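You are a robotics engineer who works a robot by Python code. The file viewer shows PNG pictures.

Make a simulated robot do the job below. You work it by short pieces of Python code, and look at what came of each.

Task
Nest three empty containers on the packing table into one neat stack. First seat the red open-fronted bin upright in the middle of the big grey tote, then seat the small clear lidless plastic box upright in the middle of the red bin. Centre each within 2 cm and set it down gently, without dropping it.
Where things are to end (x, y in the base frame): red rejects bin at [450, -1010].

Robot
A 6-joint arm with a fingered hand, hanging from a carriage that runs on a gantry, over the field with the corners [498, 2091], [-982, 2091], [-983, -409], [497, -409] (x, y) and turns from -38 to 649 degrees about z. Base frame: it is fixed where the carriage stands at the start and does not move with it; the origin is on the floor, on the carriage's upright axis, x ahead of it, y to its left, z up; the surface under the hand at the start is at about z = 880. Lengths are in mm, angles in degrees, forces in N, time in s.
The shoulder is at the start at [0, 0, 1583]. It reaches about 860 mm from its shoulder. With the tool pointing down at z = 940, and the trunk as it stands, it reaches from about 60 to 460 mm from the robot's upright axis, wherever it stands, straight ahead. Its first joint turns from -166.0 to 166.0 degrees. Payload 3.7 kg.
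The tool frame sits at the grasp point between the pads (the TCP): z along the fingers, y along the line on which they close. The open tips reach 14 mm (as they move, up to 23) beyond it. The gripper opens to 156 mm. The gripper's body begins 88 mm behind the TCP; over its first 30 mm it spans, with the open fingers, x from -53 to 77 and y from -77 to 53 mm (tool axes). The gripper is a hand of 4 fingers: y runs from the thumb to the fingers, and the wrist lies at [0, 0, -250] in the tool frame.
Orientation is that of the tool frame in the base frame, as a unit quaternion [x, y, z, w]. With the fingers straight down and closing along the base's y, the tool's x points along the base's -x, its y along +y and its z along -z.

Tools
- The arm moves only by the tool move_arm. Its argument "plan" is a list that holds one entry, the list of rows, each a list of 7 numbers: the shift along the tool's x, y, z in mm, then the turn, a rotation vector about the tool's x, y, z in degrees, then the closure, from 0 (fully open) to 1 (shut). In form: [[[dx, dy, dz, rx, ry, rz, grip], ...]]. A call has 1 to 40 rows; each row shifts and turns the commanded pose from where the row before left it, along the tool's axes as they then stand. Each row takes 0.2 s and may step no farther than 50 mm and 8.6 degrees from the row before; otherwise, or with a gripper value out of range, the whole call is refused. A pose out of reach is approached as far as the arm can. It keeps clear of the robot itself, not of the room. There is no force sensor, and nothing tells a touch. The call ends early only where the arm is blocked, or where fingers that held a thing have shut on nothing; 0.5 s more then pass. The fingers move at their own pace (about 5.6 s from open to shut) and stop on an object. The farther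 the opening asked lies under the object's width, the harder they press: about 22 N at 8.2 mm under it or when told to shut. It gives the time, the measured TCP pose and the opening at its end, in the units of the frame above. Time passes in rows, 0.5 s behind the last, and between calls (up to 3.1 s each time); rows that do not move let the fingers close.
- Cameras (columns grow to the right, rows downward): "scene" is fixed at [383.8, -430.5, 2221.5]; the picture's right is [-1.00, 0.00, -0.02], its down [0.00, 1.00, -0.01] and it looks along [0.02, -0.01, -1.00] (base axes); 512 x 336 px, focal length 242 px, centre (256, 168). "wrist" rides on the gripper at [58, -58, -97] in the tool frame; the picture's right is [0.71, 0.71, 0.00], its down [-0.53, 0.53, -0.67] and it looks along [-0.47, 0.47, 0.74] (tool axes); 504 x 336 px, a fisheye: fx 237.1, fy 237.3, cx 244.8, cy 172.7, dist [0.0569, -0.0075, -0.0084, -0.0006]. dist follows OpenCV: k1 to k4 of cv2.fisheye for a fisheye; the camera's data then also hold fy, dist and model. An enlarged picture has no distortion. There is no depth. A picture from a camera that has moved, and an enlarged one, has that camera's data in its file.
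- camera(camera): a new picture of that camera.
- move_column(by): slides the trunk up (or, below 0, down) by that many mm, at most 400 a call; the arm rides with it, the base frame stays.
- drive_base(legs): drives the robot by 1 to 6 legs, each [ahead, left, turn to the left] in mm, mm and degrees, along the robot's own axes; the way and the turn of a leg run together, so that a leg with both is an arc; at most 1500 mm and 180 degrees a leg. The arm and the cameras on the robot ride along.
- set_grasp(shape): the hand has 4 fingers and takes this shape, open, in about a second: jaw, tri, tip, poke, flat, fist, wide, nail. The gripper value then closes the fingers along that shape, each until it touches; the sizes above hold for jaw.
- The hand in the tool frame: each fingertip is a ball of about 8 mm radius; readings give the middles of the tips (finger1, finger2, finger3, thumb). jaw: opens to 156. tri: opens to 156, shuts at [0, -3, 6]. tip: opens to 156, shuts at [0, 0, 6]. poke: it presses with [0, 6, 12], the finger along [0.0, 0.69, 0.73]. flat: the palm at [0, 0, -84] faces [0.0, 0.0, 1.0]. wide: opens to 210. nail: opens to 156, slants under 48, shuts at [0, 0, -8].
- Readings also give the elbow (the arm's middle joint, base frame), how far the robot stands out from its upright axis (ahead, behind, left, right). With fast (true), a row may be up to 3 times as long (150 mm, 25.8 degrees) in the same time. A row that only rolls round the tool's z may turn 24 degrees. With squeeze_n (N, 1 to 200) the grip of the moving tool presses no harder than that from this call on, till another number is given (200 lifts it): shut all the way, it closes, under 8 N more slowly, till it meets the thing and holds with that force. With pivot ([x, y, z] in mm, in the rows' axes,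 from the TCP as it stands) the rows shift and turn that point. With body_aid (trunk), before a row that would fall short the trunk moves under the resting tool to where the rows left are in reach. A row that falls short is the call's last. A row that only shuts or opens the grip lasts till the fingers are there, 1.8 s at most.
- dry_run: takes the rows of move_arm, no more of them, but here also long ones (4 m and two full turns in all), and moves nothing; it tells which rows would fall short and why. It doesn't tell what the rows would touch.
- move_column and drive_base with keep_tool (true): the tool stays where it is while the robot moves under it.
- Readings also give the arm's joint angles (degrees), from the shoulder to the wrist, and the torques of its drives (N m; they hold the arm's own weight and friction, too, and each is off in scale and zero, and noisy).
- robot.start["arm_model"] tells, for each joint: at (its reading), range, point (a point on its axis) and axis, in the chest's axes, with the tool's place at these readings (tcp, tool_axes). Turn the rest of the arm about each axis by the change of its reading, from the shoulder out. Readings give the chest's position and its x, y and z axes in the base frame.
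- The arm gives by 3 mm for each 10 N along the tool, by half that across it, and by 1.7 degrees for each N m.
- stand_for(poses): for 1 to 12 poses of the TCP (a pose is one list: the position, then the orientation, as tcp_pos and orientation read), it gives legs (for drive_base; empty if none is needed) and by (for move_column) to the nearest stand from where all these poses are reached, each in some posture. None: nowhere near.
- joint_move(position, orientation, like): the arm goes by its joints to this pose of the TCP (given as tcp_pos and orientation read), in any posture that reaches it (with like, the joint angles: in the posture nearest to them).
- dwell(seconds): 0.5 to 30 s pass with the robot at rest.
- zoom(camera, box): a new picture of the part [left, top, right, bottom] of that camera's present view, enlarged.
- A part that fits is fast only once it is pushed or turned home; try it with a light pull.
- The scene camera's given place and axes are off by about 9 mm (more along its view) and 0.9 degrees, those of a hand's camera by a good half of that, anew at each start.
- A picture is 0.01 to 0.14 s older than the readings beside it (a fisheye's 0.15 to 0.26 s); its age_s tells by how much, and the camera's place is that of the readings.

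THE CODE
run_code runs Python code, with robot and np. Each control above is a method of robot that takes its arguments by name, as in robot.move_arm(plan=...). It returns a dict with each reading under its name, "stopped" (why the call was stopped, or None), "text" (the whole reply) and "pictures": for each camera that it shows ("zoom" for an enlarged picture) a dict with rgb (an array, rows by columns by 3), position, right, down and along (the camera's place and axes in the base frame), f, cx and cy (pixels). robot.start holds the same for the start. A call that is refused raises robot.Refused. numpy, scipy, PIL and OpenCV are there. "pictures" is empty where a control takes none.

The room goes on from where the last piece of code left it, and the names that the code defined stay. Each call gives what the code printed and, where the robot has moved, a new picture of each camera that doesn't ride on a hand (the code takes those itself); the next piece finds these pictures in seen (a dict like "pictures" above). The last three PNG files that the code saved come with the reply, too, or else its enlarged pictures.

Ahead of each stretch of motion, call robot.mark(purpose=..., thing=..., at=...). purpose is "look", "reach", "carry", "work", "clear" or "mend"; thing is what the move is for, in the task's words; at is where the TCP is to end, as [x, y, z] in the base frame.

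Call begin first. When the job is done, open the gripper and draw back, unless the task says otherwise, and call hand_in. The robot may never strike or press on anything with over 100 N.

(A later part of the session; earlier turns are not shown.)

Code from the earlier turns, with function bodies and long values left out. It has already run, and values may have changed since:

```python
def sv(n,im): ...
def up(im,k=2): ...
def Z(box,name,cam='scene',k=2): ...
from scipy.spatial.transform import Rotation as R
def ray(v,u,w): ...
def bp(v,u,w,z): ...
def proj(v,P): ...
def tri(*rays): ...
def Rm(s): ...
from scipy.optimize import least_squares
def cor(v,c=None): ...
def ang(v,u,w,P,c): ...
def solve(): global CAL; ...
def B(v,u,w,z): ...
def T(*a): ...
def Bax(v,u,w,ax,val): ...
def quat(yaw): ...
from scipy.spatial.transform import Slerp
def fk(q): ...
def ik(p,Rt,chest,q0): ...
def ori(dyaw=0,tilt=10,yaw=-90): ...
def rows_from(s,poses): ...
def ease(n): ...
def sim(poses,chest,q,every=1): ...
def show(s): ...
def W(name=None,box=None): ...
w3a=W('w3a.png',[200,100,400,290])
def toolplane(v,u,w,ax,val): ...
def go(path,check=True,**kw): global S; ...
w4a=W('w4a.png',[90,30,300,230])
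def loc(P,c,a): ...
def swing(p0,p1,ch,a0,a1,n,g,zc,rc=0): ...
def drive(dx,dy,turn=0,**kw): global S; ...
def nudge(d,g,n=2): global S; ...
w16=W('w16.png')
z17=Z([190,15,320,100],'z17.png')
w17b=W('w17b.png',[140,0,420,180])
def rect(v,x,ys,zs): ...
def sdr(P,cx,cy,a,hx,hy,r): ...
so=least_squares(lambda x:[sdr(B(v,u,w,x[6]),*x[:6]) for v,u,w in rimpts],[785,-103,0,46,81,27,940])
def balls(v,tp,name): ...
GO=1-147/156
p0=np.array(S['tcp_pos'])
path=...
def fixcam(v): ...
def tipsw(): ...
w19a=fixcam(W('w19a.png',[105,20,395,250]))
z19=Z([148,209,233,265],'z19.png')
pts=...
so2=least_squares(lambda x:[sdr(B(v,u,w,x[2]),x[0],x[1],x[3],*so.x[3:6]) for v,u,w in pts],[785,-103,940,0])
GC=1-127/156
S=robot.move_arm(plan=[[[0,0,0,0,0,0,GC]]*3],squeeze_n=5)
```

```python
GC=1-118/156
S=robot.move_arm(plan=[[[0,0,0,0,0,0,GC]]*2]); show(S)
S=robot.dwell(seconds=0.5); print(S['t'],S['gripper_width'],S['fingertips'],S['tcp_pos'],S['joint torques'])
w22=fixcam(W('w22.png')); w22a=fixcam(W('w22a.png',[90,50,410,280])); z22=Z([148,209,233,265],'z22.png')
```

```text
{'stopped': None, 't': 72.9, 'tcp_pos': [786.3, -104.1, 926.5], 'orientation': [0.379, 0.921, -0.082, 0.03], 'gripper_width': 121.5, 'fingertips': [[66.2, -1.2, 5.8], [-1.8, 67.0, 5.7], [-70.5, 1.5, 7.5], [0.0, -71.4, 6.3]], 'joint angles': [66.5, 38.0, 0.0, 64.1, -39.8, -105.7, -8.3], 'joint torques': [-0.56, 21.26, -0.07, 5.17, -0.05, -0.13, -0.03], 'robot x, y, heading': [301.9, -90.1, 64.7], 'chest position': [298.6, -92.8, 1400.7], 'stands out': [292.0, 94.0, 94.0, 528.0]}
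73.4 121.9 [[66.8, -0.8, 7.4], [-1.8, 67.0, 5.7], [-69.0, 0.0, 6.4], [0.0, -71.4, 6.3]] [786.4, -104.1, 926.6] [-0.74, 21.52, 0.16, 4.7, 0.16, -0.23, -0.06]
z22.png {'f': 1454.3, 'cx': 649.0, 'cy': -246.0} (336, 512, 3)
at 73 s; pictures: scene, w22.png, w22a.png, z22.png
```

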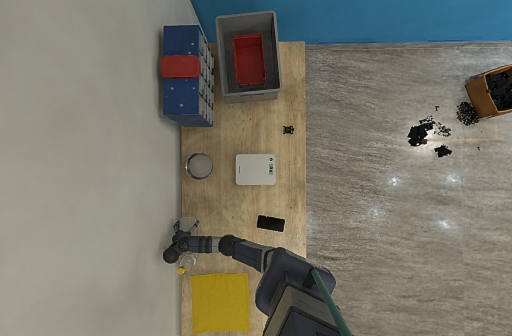

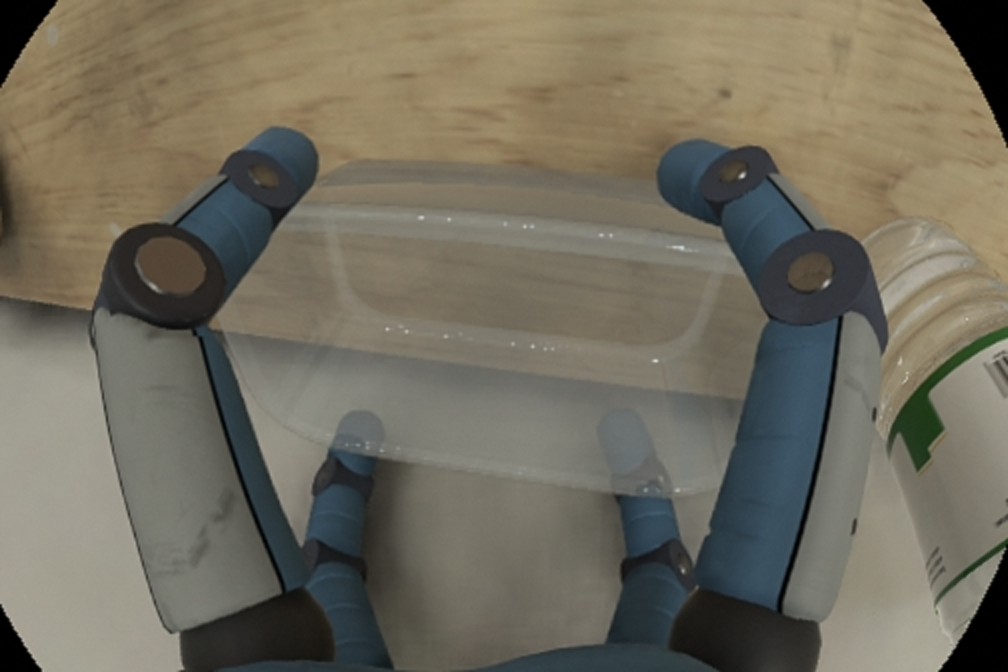

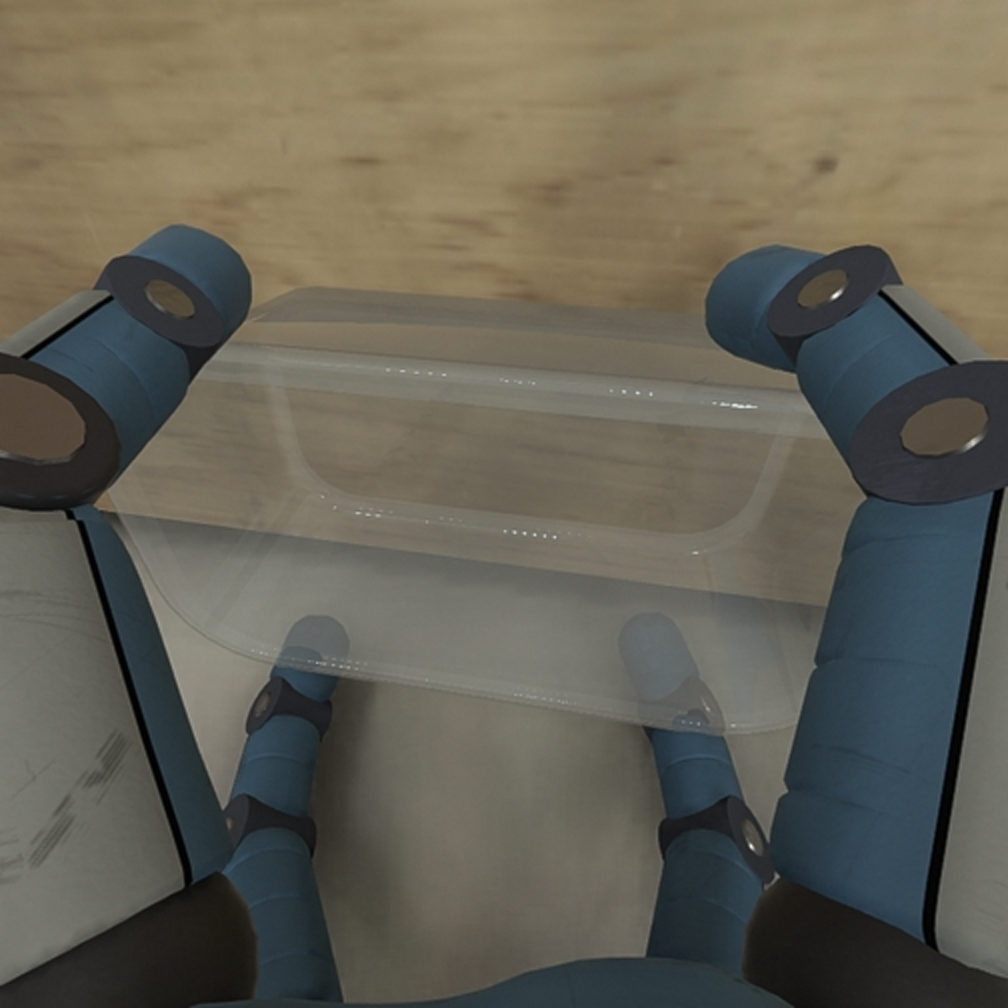

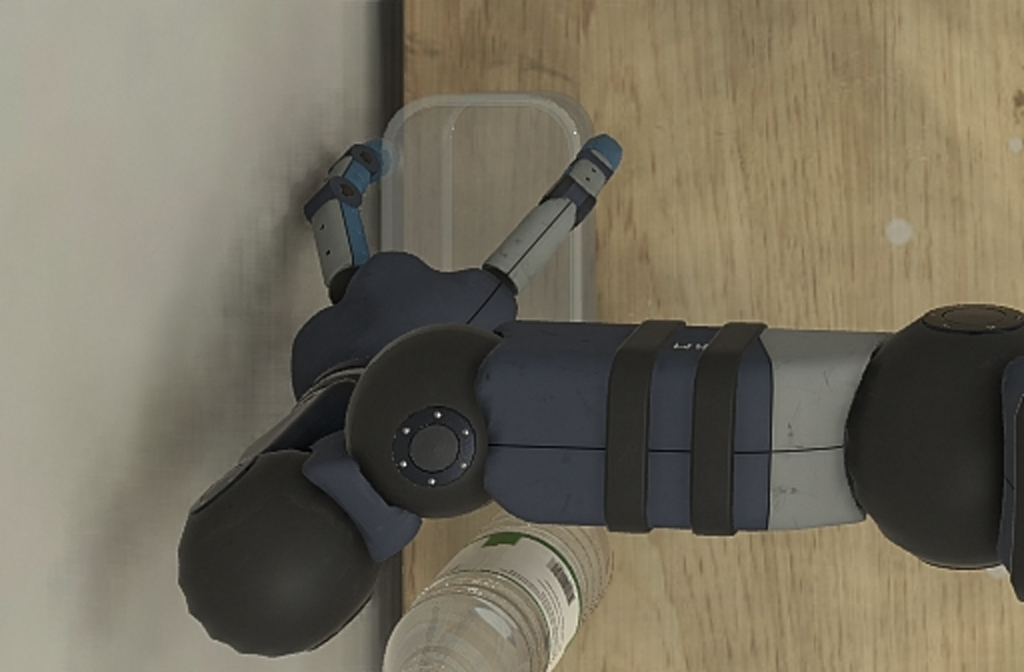

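```python
robot.mark(purpose='carry',thing='small clear lidless plastic box',at=[450,-1010,934])
grasp2=dict(S)
S=robot.move_column(by=48); show(S)
w23=fixcam(W('w23.png')); w23a=fixcam(W('w23a.png',[90,50,410,280])); z23=Z([150,140,300,280],'z23.png')
```

```text
{'stopped': None, 't': 74.6, 'tcp_pos': [786.0, -104.5, 973.1], 'orientation': [0.379, 0.921, -0.081, 0.029], 'gripper_width': 121.9, 'fingertips': [[66.8, -0.8, 7.4], [-1.6, 66.8, 7.1], [-69.0, 0.0, 6.4], [0.0, -71.4, 6.3]], 'joint angles': [66.5, 37.9, 0.0, 64.2, -39.9, -105.6, -8.2], 'joint torques': [-1.55, 21.9, -0.01, 5.2, 0.1, -0.33, -0.06], 'robot x, y, heading': [301.9, -90.1, 64.7], 'chest position': [299.5, -93.0, 1447.3], 'stands out': [292.0, 94.0, 94.0, 528.0]}
z23.png {'f': 581.7, 'cx': 330.4, 'cy': 67.2} (336, 512, 3)
at 75 s; pictures: scene, w23.png, w23a.png, z23.png
```

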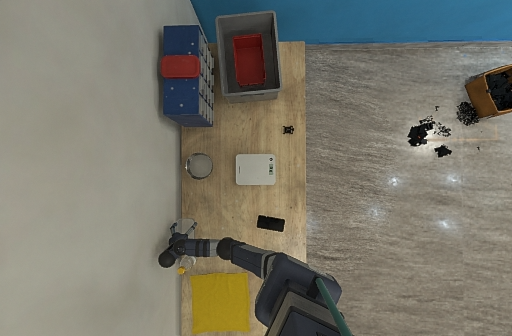

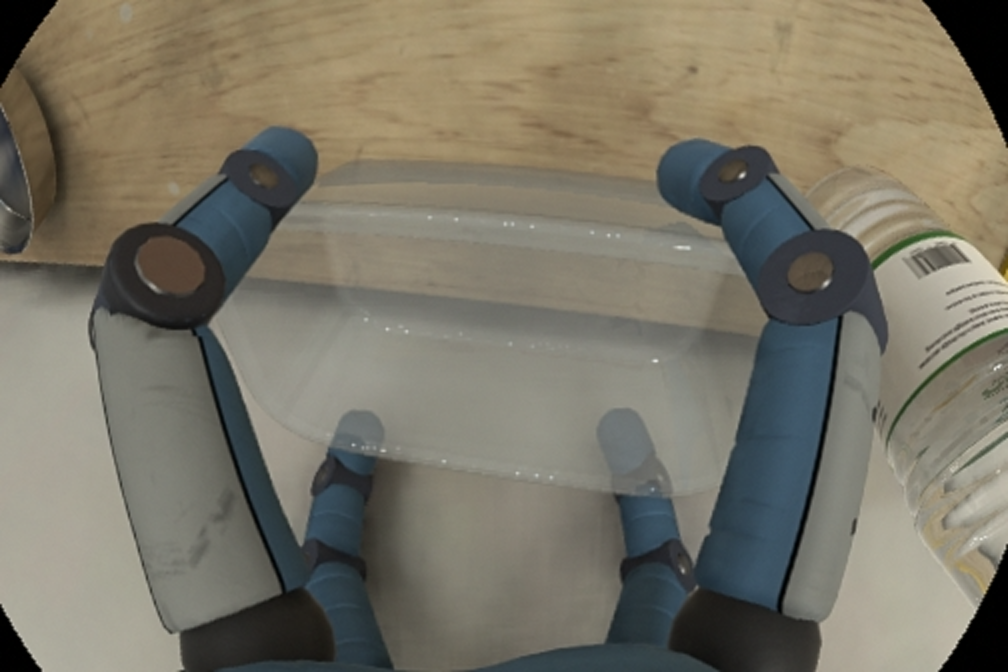

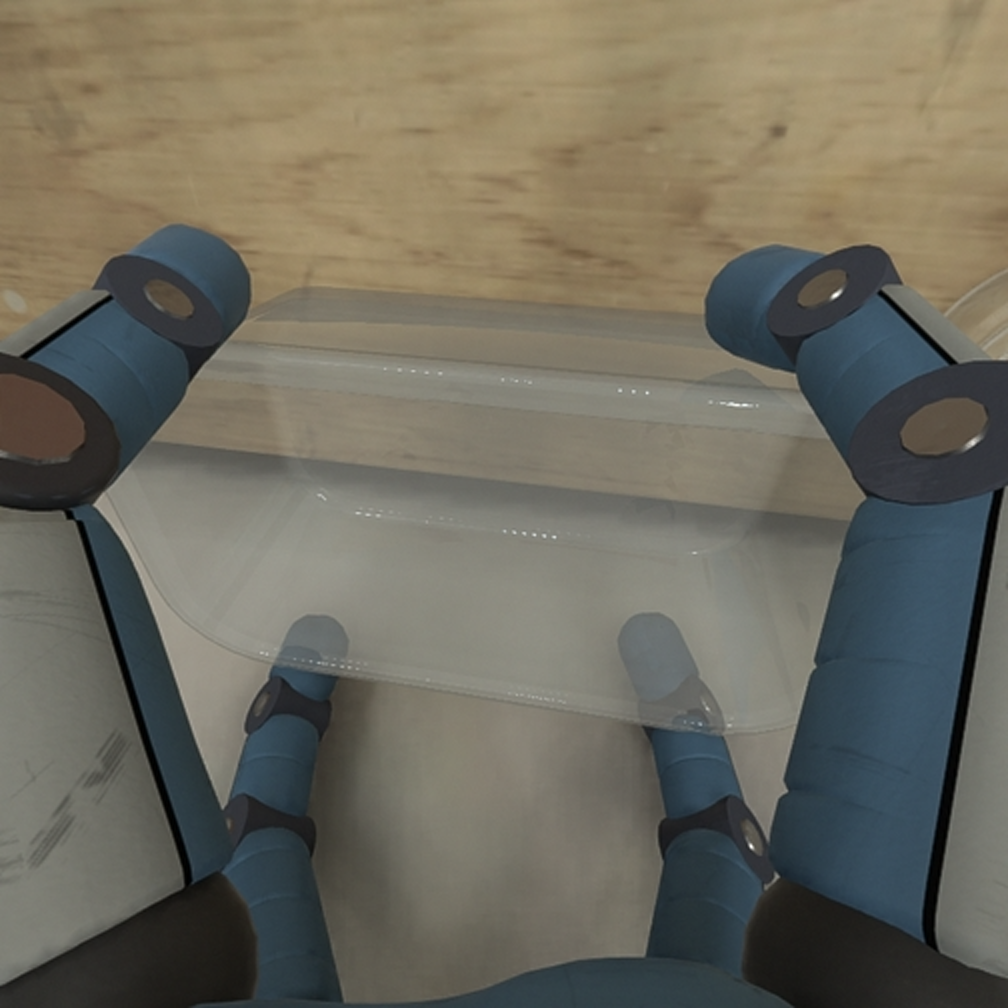

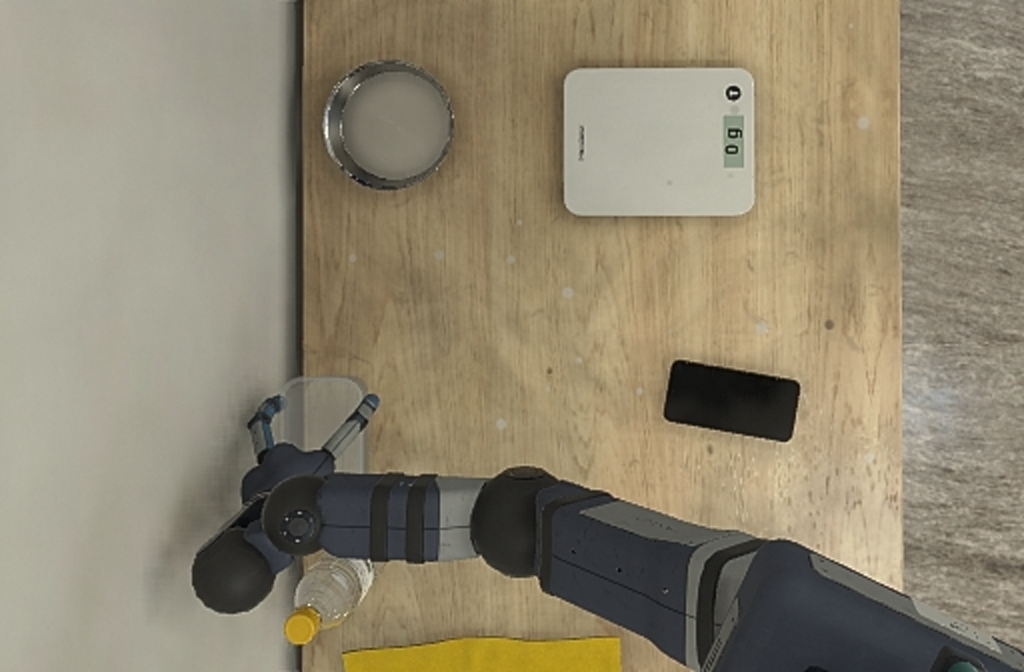

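```python
from scipy.interpolate import CubicSpline
print('dish rim',[B(z23,390,190,z) for z in (920,935,950)],[B(w23,30,190,z) for z in (920,935,950)])
ch=np.array(S['chest position']); p0=np.array(S['tcp_pos']); qq=np.array(S['joint angles'])-[S['robot x, y, heading'][2],0,0,0,0,0,0]
wp=np.array([p0,[764,-220,1010],[712,-345,1035],[635,-460,1062],[548,-565,1100],[497,-645,1140],[473,-700,1175]])
s_=np.r_[0,np.cumsum(np.linalg.norm(np.diff(wp,axis=0),axis=1))]; cs_=CubicSpline(s_/s_[-1],wp)
GC=1-115/156
path=[(cs_(t),ori(0.2+5.0*t,10,-45),GC) for t in ease(26)]
sim(path,ch,qq,2)
print(robot.dry_run(plan=[rows_from(S,path)])['text'])
```

```text
dish rim [array([ 727.2, -382.4,  920. ]), array([ 723.2, -382.9,  935. ]), array([ 719.3, -383.5,  950. ])] [array([ 759.8, -389. ,  920. ]), array([ 753.8, -359.1,  935. ]), array([ 747.9, -329.2,  950. ])]
0 [ 785.8 -107.4  974.3] [   2.    37.4    0.    65.7  -38.8 -106.1   -9.5] 0.0
2 [ 783.5 -129.1  983. ] [   4.    36.2    0.    69.6  -34.1 -108.   -16.7] 0.0
4 [ 776.7 -169.3  996.5] [   8.2   35.     0.    74.8  -29.1 -110.6  -26.5] 0.0
6 [ 762.7 -224.2 1011. ] [  14.6   34.     0.    79.8  -25.3 -113.1  -37.4] 0.0
8 [ 739.  -289.  1024.4] [  22.6   33.3    0.    83.9  -22.2 -114.8  -49.2] 0.0
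10 [ 704.8 -358.  1037.6] [  31.8   33.4    0.    86.8  -19.3 -115.8  -61.8] 0.0
12 [ 661.1 -425.8 1052.8] [  41.4   34.4    0.    88.2  -16.2 -116.6  -74.9] 0.0
14 [ 611.4 -488.5 1070.8] [  50.7   36.8    0.    87.8  -13.  -117.1  -87.8] 0.0
16 [ 563.  -545.9 1091.9] [  59.1   41.     0.    84.3  -10.1 -116.8  -99.2] 0.0
18 [ 523.9 -599.2 1115.8] [  65.6   47.4    0.    76.6   -8.2 -114.8 -107.8] 0.0
20 [ 496.9 -645.2 1140.1] [  70.1   55.1    0.    65.5   -7.3 -111.1 -113.3] 0.0
22 [ 481.  -679.1 1160.9] [  72.8   62.7    0.    53.4   -7.4 -106.4 -115.9] 0.0
24 [ 473.9 -697.6 1173.3] [  74.2   68.     0.    44.    -8.6 -102.4 -116.1] 0.0
25 [ 473. -700. 1175.] [  74.4   68.9    0.    42.5   -8.9 -101.7 -116. ] 0.0
would fall short: row 12, 13, 14, 15, 16, 17, 18, 20, 21 (row 12: joint 5 at its end (1 is at the shoulder); short by 32.0 mm and 0.0 degrees; another posture of the arm reaches the last pose; with body_aid the robot looks for a place from which the rows are in reach)
fingertips at the last pose, as now bent (base frame): [[420.0, -660.0, 1160.0], [515.0, -652.0, 1160.0], [524.0, -745.0, 1177.0], [425.0, -755.0, 1178.0]]
at 75 s; pictures: scene
```

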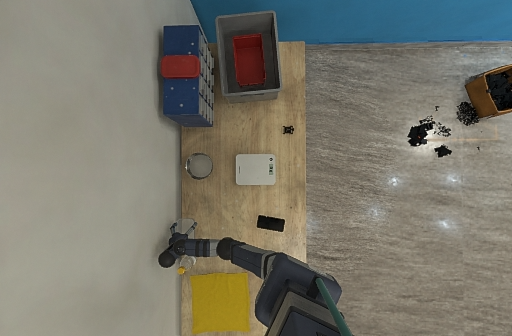

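```python
wp=np.array([p0,[764,-220,1003],[712,-345,1020],[635,-460,1040],[548,-565,1080],[497,-645,1133],[473,-700,1180]])
s_=np.r_[0,np.cumsum(np.linalg.norm(np.diff(wp,axis=0),axis=1))]; cs_=CubicSpline(s_/s_[-1],wp)
path=[(cs_(t),ori(0.2+5.0*t,10,-45),GC) for t in ease(26)]
sim(path,ch,qq,3)
go(path)
w24=fixcam(W('w24.png'))
assert S['stopped'] is None and S['gripper_width']>118
TC=np.array([450.6,-1010.])
d=TC-np.array(S['tcp_pos'][:2]); d[1]=max(d[1],-408-S['robot x, y, heading'][1]); print(d)
drive(*d)
w25=fixcam(W('w25.png')); w25a=fixcam(W('w25a.png',[105,0,395,220])); z25=Z([190,8,320,93],'z25.png')
```

```text
0 [ 785.8 -107.5  974.2] [   2.    37.4    0.    65.6  -38.9 -106.    -9.4] 0.0
3 [ 780.6 -148.5  987.2] [   6.1   35.6    0.    71.7  -32.2 -108.9  -20.9] 0.0
6 [ 761.7 -227.5 1004.3] [  15.2   33.7    0.    78.8  -26.6 -111.9  -36.5] 0.0
9 [ 720.6 -328.5 1017.9] [  28.1   32.6    0.    83.9  -22.6 -113.   -54.3] 0.0
12 [ 656.2 -432.4 1033.8] [  42.7   33.3    0.    86.   -18.1 -113.2  -74.1] 0.0
15 [ 580.  -525.5 1061.3] [  56.4   37.5    0.    84.   -12.7 -113.4  -93.7] 0.0
18 [ 519.5 -605.9 1104.7] [  66.4   47.2    0.    74.3   -8.7 -112.3 -108. ] 0.0
21 [ 486.3 -666.9 1150.7] [  71.9   59.5    0.    58.2   -7.3 -108.1 -115. ] 0.0
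24 [ 473.8 -697.8 1177.9] [  74.2   68.5    0.    44.1   -8.3 -102.9 -116.4] 0.0
25 [ 473. -700. 1180.] [  74.3   69.3    0.    42.7   -8.5 -102.3 -116.3] 0.0
{'stopped': None, 't': 80.2, 'tcp_pos': [471.1, -699.3, 1181.8], 'orientation': [0.342, 0.935, -0.08, 0.039], 'gripper_width': 121.8, 'fingertips': [[66.8, -0.8, 7.4], [-0.7, 65.2, 6.4], [-69.0, 0.0, 6.4], [0.0, -71.4, 6.3]], 'joint angles': [139.1, 68.9, 0.0, 43.4, -7.5, -102.5, -117.1], 'joint torques': [-0.71, 27.42, -0.14, 5.04, 0.08, 0.05, -0.03], 'robot x, y, heading': [301.9, -90.1, 64.7], 'chest position': [299.5, -93.0, 1447.3], 'stands out': [292.0, 556.0, 94.0, 499.0]}
[ -20.5 -310.7]
{'stopped': None, 't': 82.4, 'tcp_pos': [450.1, -1014.6, 1181.1], 'orientation': [0.342, 0.935, -0.08, 0.039], 'gripper_width': 122.5, 'fingertips': [[66.4, -1.3, 7.2], [0.9, 65.8, 7.2], [-69.0, 0.0, 6.4], [0.0, -71.4, 6.3]], 'joint angles': [139.1, 69.0, 0.0, 43.3, -7.6, -102.5, -117.0], 'joint torques': [-0.54, 27.83, -0.26, 5.46, -0.1, 0.09, 0.02], 'robot x, y, heading': [276.5, -411.3, 65.0], 'chest position': [278.1, -408.9, 1448.7], 'stands out': [292.0, 556.0, 94.0, 499.0]}
z25.png {'f': 954.6, 'cx': 259.9, 'cy': 630.8} (336, 512, 3)
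at 82 s; pictures: scene, w25.png, w25a.png, z25.png
```

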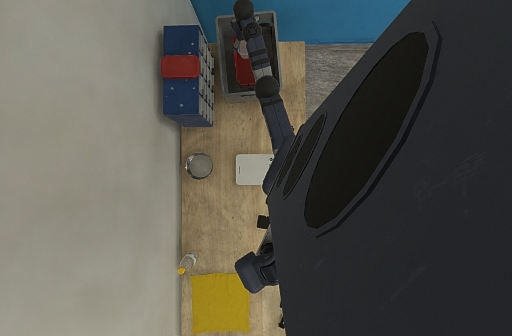

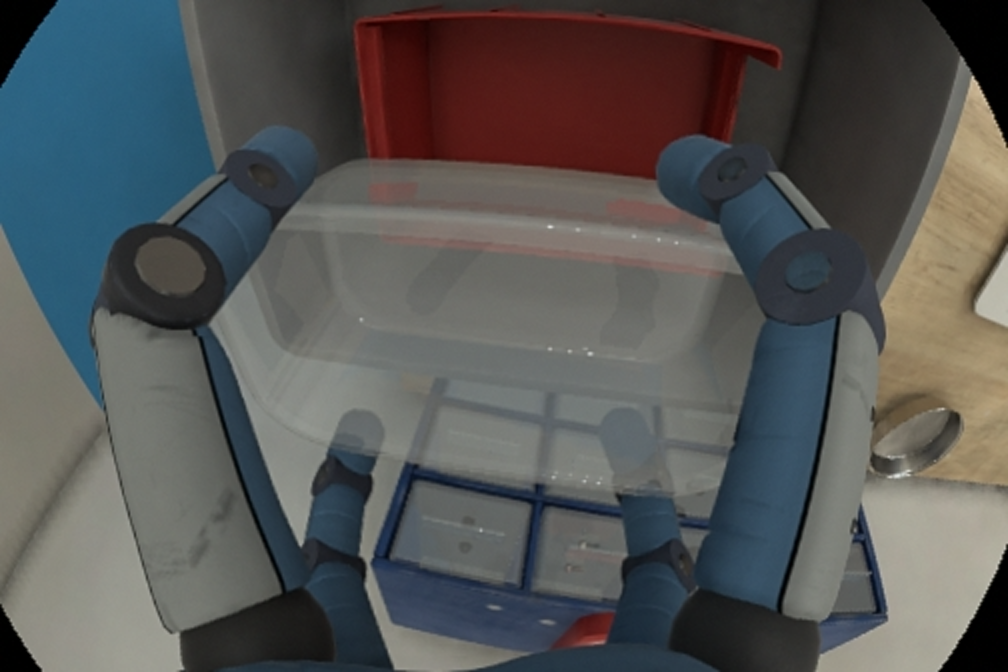

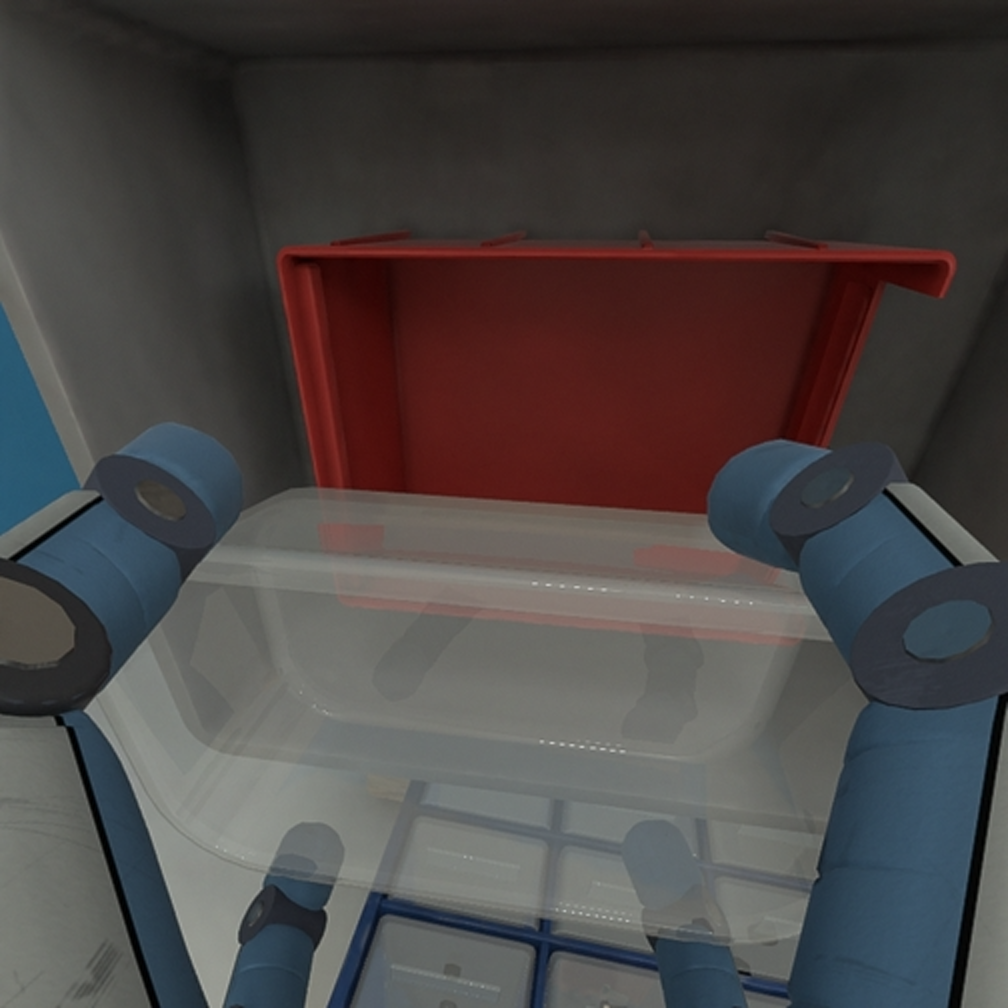

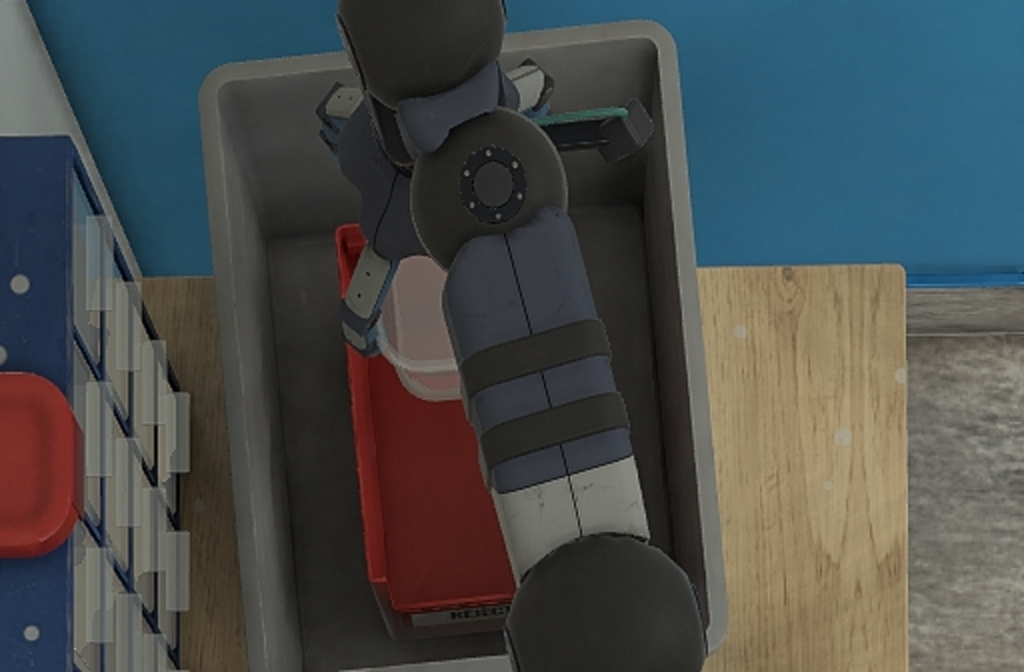

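```python
cb=[449.6,-1010.4]; ab=5.4
for n,u,w,z in [('L out back',305,246,1009.5),('L out front',930,251,1009.5),('L in',600,257,1009.5),('back',279,270,1009.5),('back',315,480,1009.5),('front',956,268,1009.5),('R out',360,608,1009.5),('R out',780,644,1009.5),('lip',321,275,992),('floor back',396,330,890),('floor front',815,330,890)]:
    print(n,loc(B(w25a,u,w,z),cb,ab))
print('tcp',loc(S['tcp_pos'],cb,ab),[loc(t,cb,ab) for t in tipsw()])
print(np.degrees(R.from_matrix(Rm(S)@ori(ab,10,-45).T).as_rotvec()),np.degrees(R.from_matrix(Rm(S)@Rm(grasp2).T).as_rotvec()))
print('bin floor corner',T((w17b,361,629),(w16,478,343)),T((w17b,361,629),(z17,368,275)), T((w4a,758,597),(w3a,603,427)))
```

```text
L out back [ -74.2 -101.2 1009.5]
L out front [ -73.7  109.6 1009.5]
L in [ -71.6    5.9 1009.5]
back [ -67.2 -113.1 1009.5]
back [   9.6 -114.  1009.5]
front [ -69.5  119.2 1009.5]
R out [  74.9 -101.7 1009.5]
R out [  73.6  110.3 1009.5]
lip [ -64.4 -103.8  992. ]
floor back [ -32.5 -105.9  890. ]
floor front [-36.8 113.6 890. ]
tcp [   0.1   -4.2 1181.1] [array([ -47.3,   40.3, 1165.7]), array([  46.5,   40.5, 1165.8]), array([  48.4,  -53.9, 1183.6]), array([ -50.9,  -54.5, 1183.7])]
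[-0.2 -0.2 -0.6] [-0.2 -0.6  4.6]
bin floor corner (array([  528.3, -1118. ,   886.8]), [0.2, 0.2]) (array([  526.4, -1111.9,   887.2]), [5.5, 5.5]) (array([716.5, -95.7, 886.4]), [0.2, 0.2])
at 82 s; pictures: none, as the robot has not moved
```

```python
S=robot.move_column(by=-231); show(S)
w26=fixcam(W('w26.png'))
assert S['stopped'] is None and S['joint torques'][1]>25 and S['gripper_width']>119
p0=np.array(S['tcp_pos']); t2=np.array([450.0,-1009.8]); Q0=Rm(S); Q1=(R.from_euler('z',5.2,degrees=True).as_matrix()@Rm(grasp2))
sl=Slerp([0,1],R.from_matrix([Q0,Q1]))
path=[(np.r_[p0[:2]+(t2-p0[:2])*f,z],sl(f).as_matrix(),GC) for f,z in [(.25,p0[2]-2.5),(.7,945),(1,941.5),(1,939),(1,937.2),(1,936)]]
go(path)
w27=fixcam(W('w27.png')); w27a=fixcam(W('w27a.png',[90,50,410,280]))
```

```text
{'stopped': None, 't': 85.9, 'tcp_pos': [449.3, -1016.2, 950.7], 'orientation': [0.342, 0.935, -0.08, 0.039], 'gripper_width': 120.7, 'fingertips': [[66.0, -1.4, 5.9], [-1.0, 65.4, 5.5], [-69.0, 0.0, 6.4], [0.0, -71.4, 6.3]], 'joint angles': [139.1, 68.9, 0.0, 43.5, -7.5, -102.6, -117.1], 'joint torques': [-1.17, 27.58, 0.49, 5.07, -0.13, 0.15, 0.0], 'robot x, y, heading': [275.4, -410.3, 64.8], 'chest position': [277.8, -408.6, 1218.5], 'stands out': [292.0, 556.0, 94.0, 499.0]}
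{'stopped': None, 't': 87.4, 'tcp_pos': [450.1, -1010.3, 934.8], 'orientation': [0.338, 0.937, -0.08, 0.036], 'gripper_width': 120.7, 'fingertips': [[66.0, -1.4, 5.9], [-1.0, 65.4, 5.5], [-69.0, 0.0, 6.4], [0.0, -71.4, 6.3]], 'joint angles': [138.9, 66.2, 0.0, 46.1, -9.4, -102.6, -115.6], 'joint torques': [-0.59, 27.76, 0.24, 5.18, 0.03, 0.14, -0.11], 'robot x, y, heading': [275.4, -410.3, 64.8], 'chest position': [277.8, -408.6, 1218.6], 'stands out': [292.0, 550.0, 94.0, 498.0]}
at 87 s; pictures: scene, w26.png, w27.png, w27a.png
```

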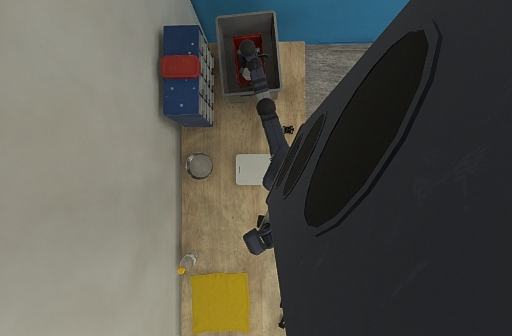

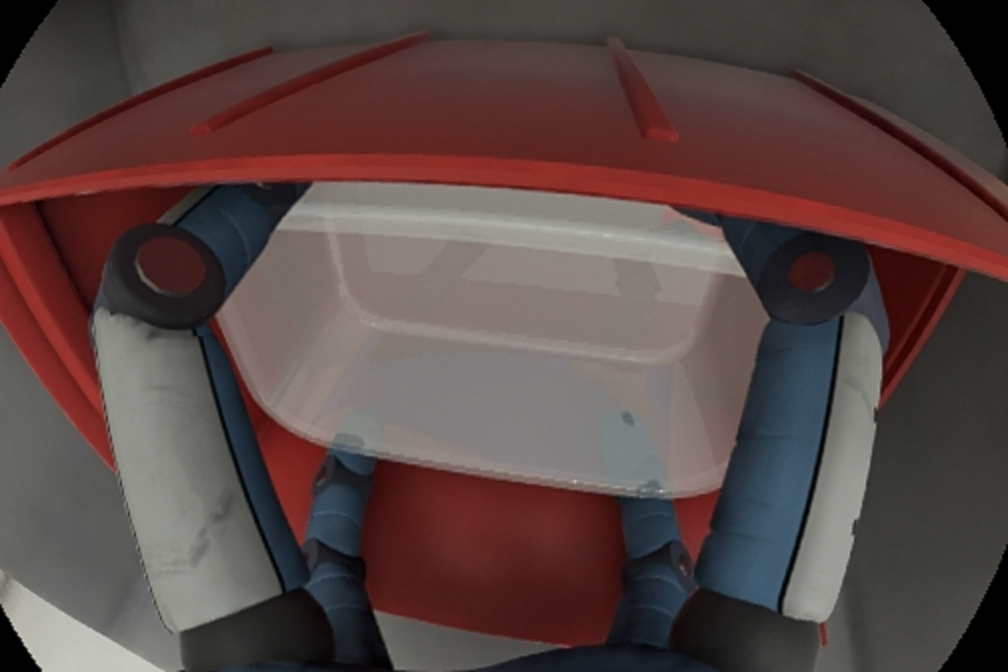

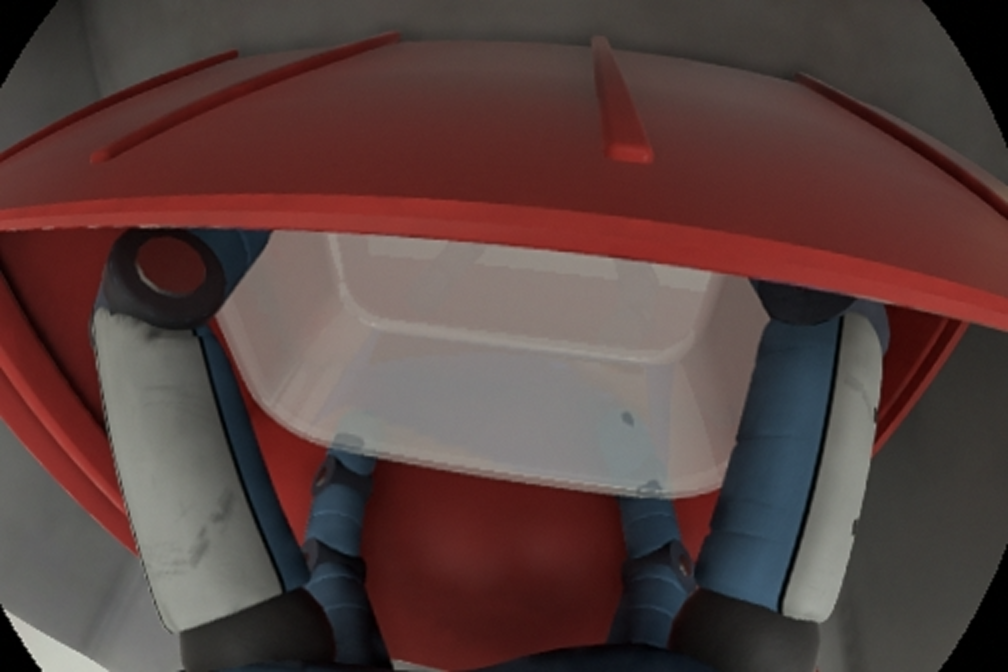

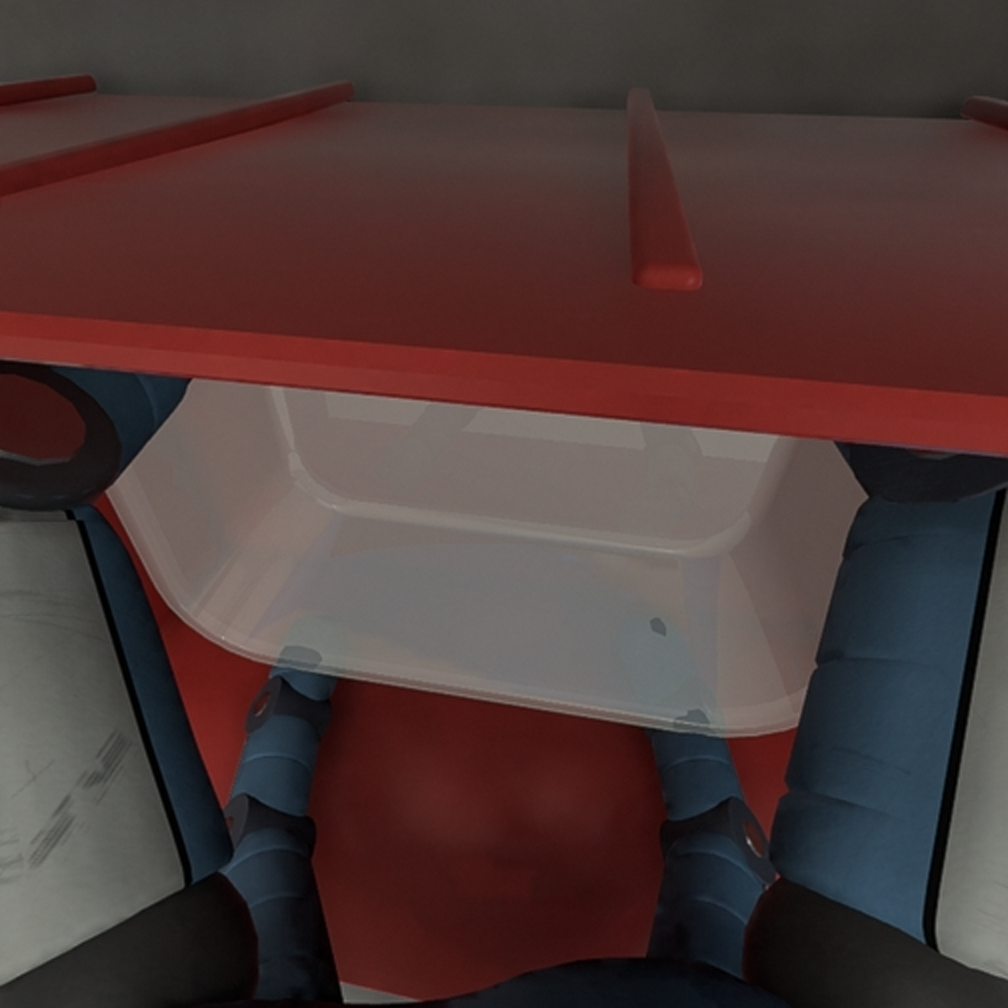

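```python
nudge([0,0,-2.2],GC)
w28=fixcam(W('w28.png')); w28a=fixcam(W('w28a.png',[90,50,410,280]))
```

```text
{'stopped': None, 't': 88.1, 'tcp_pos': [450.5, -1009.8, 933.7], 'orientation': [0.337, 0.937, -0.081, 0.035], 'gripper_width': 120.7, 'fingertips': [[66.0, -1.4, 5.9], [-1.0, 65.4, 5.5], [-69.0, 0.0, 6.4], [0.0, -71.4, 6.3]], 'joint angles': [139.0, 65.8, 0.0, 46.6, -9.4, -102.7, -115.6], 'joint torques': [-1.27, 28.03, -0.3, 4.8, -0.09, 0.29, 0.02], 'robot x, y, heading': [275.4, -410.3, 64.8], 'chest position': [277.8, -408.7, 1218.6], 'stands out': [292.0, 550.0, 94.0, 497.0]}
at 88 s; pictures: scene, w28.png, w28a.png
```

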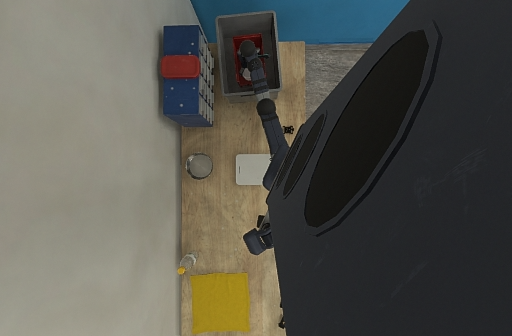

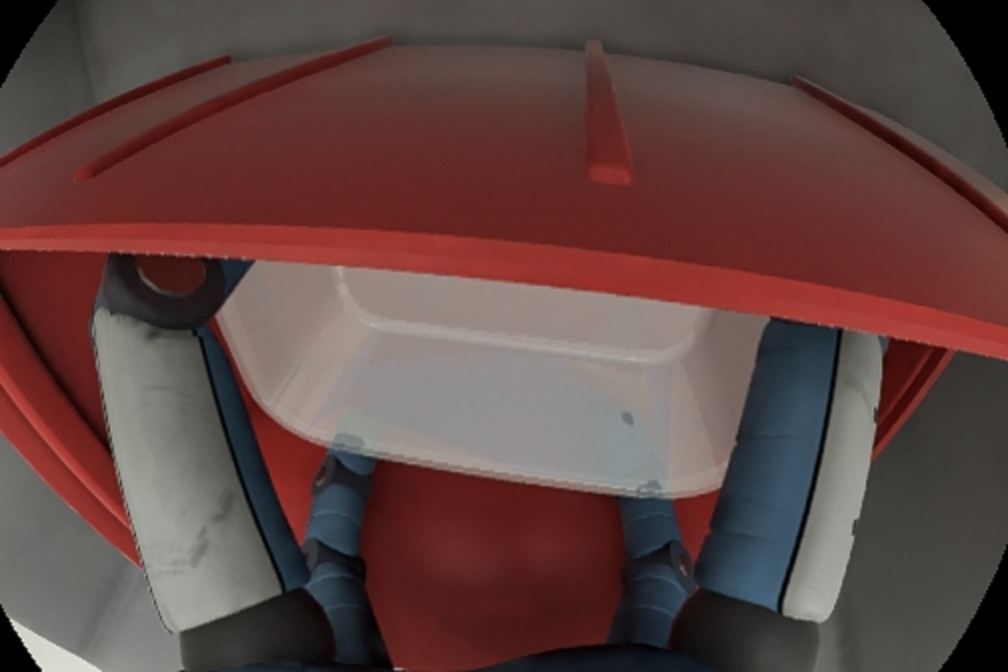

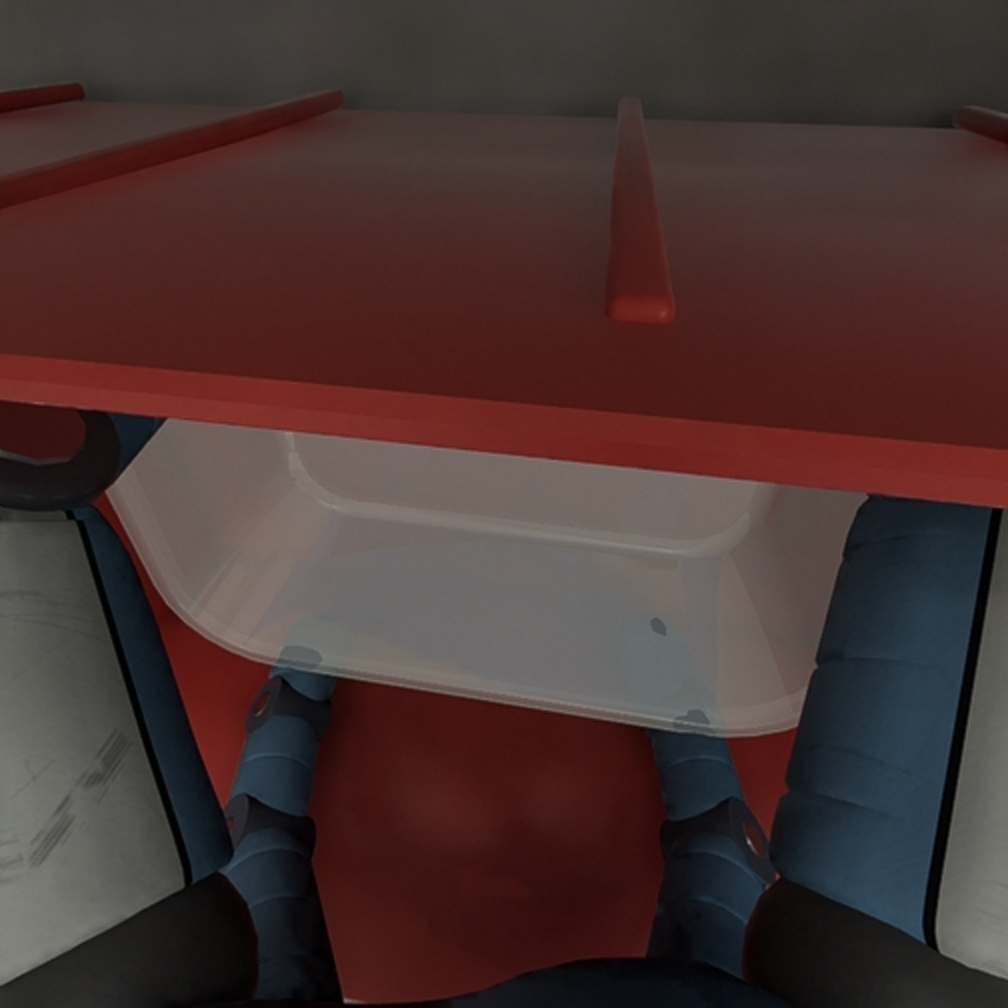

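```python
nudge([0,0,-2.2],GC)
w29=fixcam(W('w29.png')); w29a=fixcam(W('w29a.png',[90,50,410,280]))
```

```text
{'stopped': None, 't': 88.7, 'tcp_pos': [448.7, -1010.3, 935.0], 'orientation': [0.338, 0.937, -0.081, 0.035], 'gripper_width': 121.1, 'fingertips': [[67.0, -1.3, 7.4], [-1.0, 65.4, 5.5], [-69.0, 0.0, 6.4], [0.0, -71.4, 6.3]], 'joint angles': [139.0, 66.1, 0.0, 46.0, -9.9, -102.4, -115.2], 'joint torques': [-0.89, 25.38, -0.37, 4.59, 0.01, -0.01, 0.05], 'robot x, y, heading': [275.4, -410.3, 64.8], 'chest position': [277.9, -408.7, 1218.6], 'stands out': [292.0, 551.0, 94.0, 497.0]}
at 89 s; pictures: scene, w29.png, w29a.png
```

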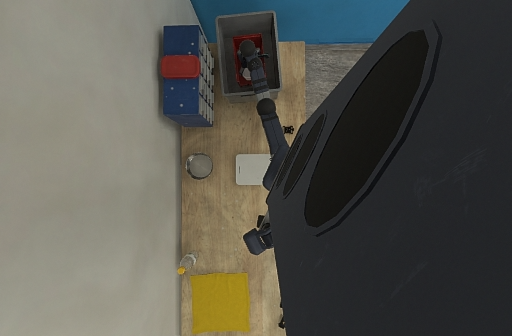

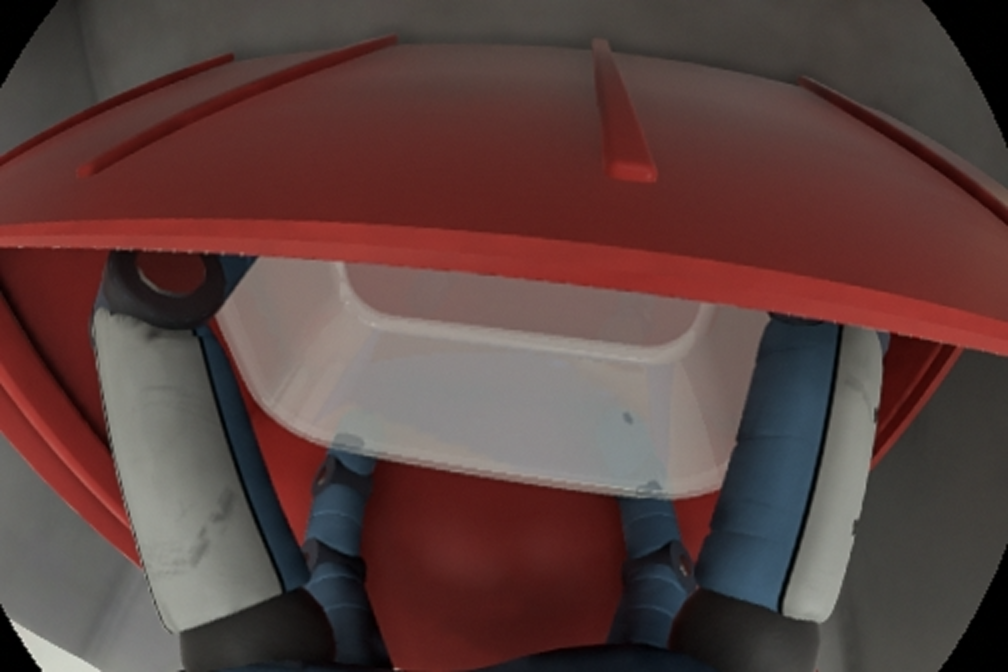

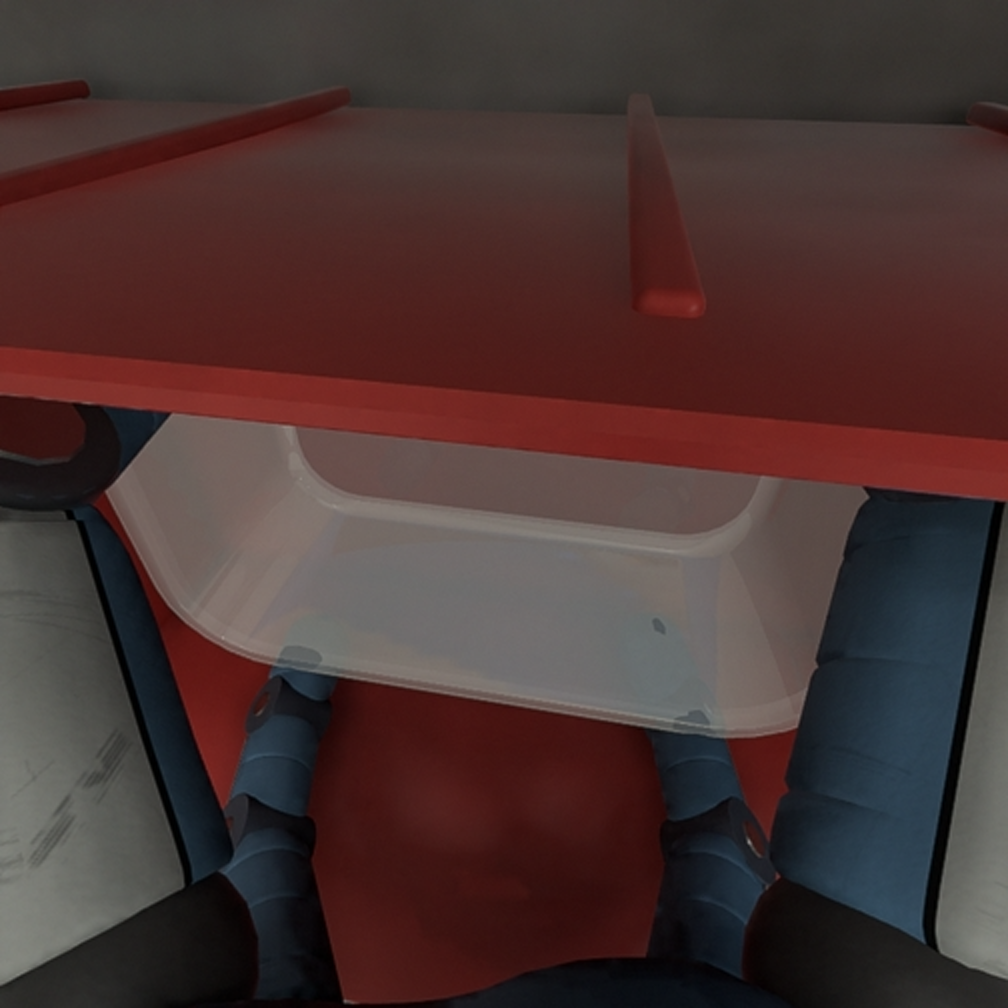

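```python
robot.mark(purpose='clear',thing='small clear lidless plastic box',at=[449,-1010,1140])
GO=1-146/156
S=robot.move_arm(plan=[[[0,0,0,0,0,0,GO]]]); show(S)
print([loc(t,cb,ab) for t in tipsw()])
w30=fixcam(W('w30.png')); z30=Z([205,25,295,90],'z30.png')
```

```text
{'stopped': None, 't': 90.3, 'tcp_pos': [449.5, -1010.5, 931.0], 'orientation': [0.338, 0.937, -0.08, 0.035], 'gripper_width': 147.2, 'fingertips': [[81.3, -0.4, 6.2], [-0.1, 80.6, 6.0], [-79.7, -0.2, 6.6], [0.5, -81.2, 7.1]], 'joint angles': [139.0, 65.8, 0.0, 46.2, -9.6, -102.3, -115.5], 'joint torques': [-1.3, 27.21, -0.29, 4.85, 0.0, 0.07, 0.0], 'robot x, y, heading': [275.4, -410.3, 64.8], 'chest position': [277.8, -408.7, 1218.6], 'stands out': [292.0, 560.0, 94.0, 503.0]}
[array([-57.9,  55.3, 915.2]), array([ 57. ,  54.8, 914.9]), array([ 56. , -57. , 934.1]), array([-58. , -57.4, 934.2])]
z30.png {'f': 1252.9, 'cx': 287.0, 'cy': 739.2} (336, 512, 3)
at 90 s; pictures: scene, w30.png, z30.png
```

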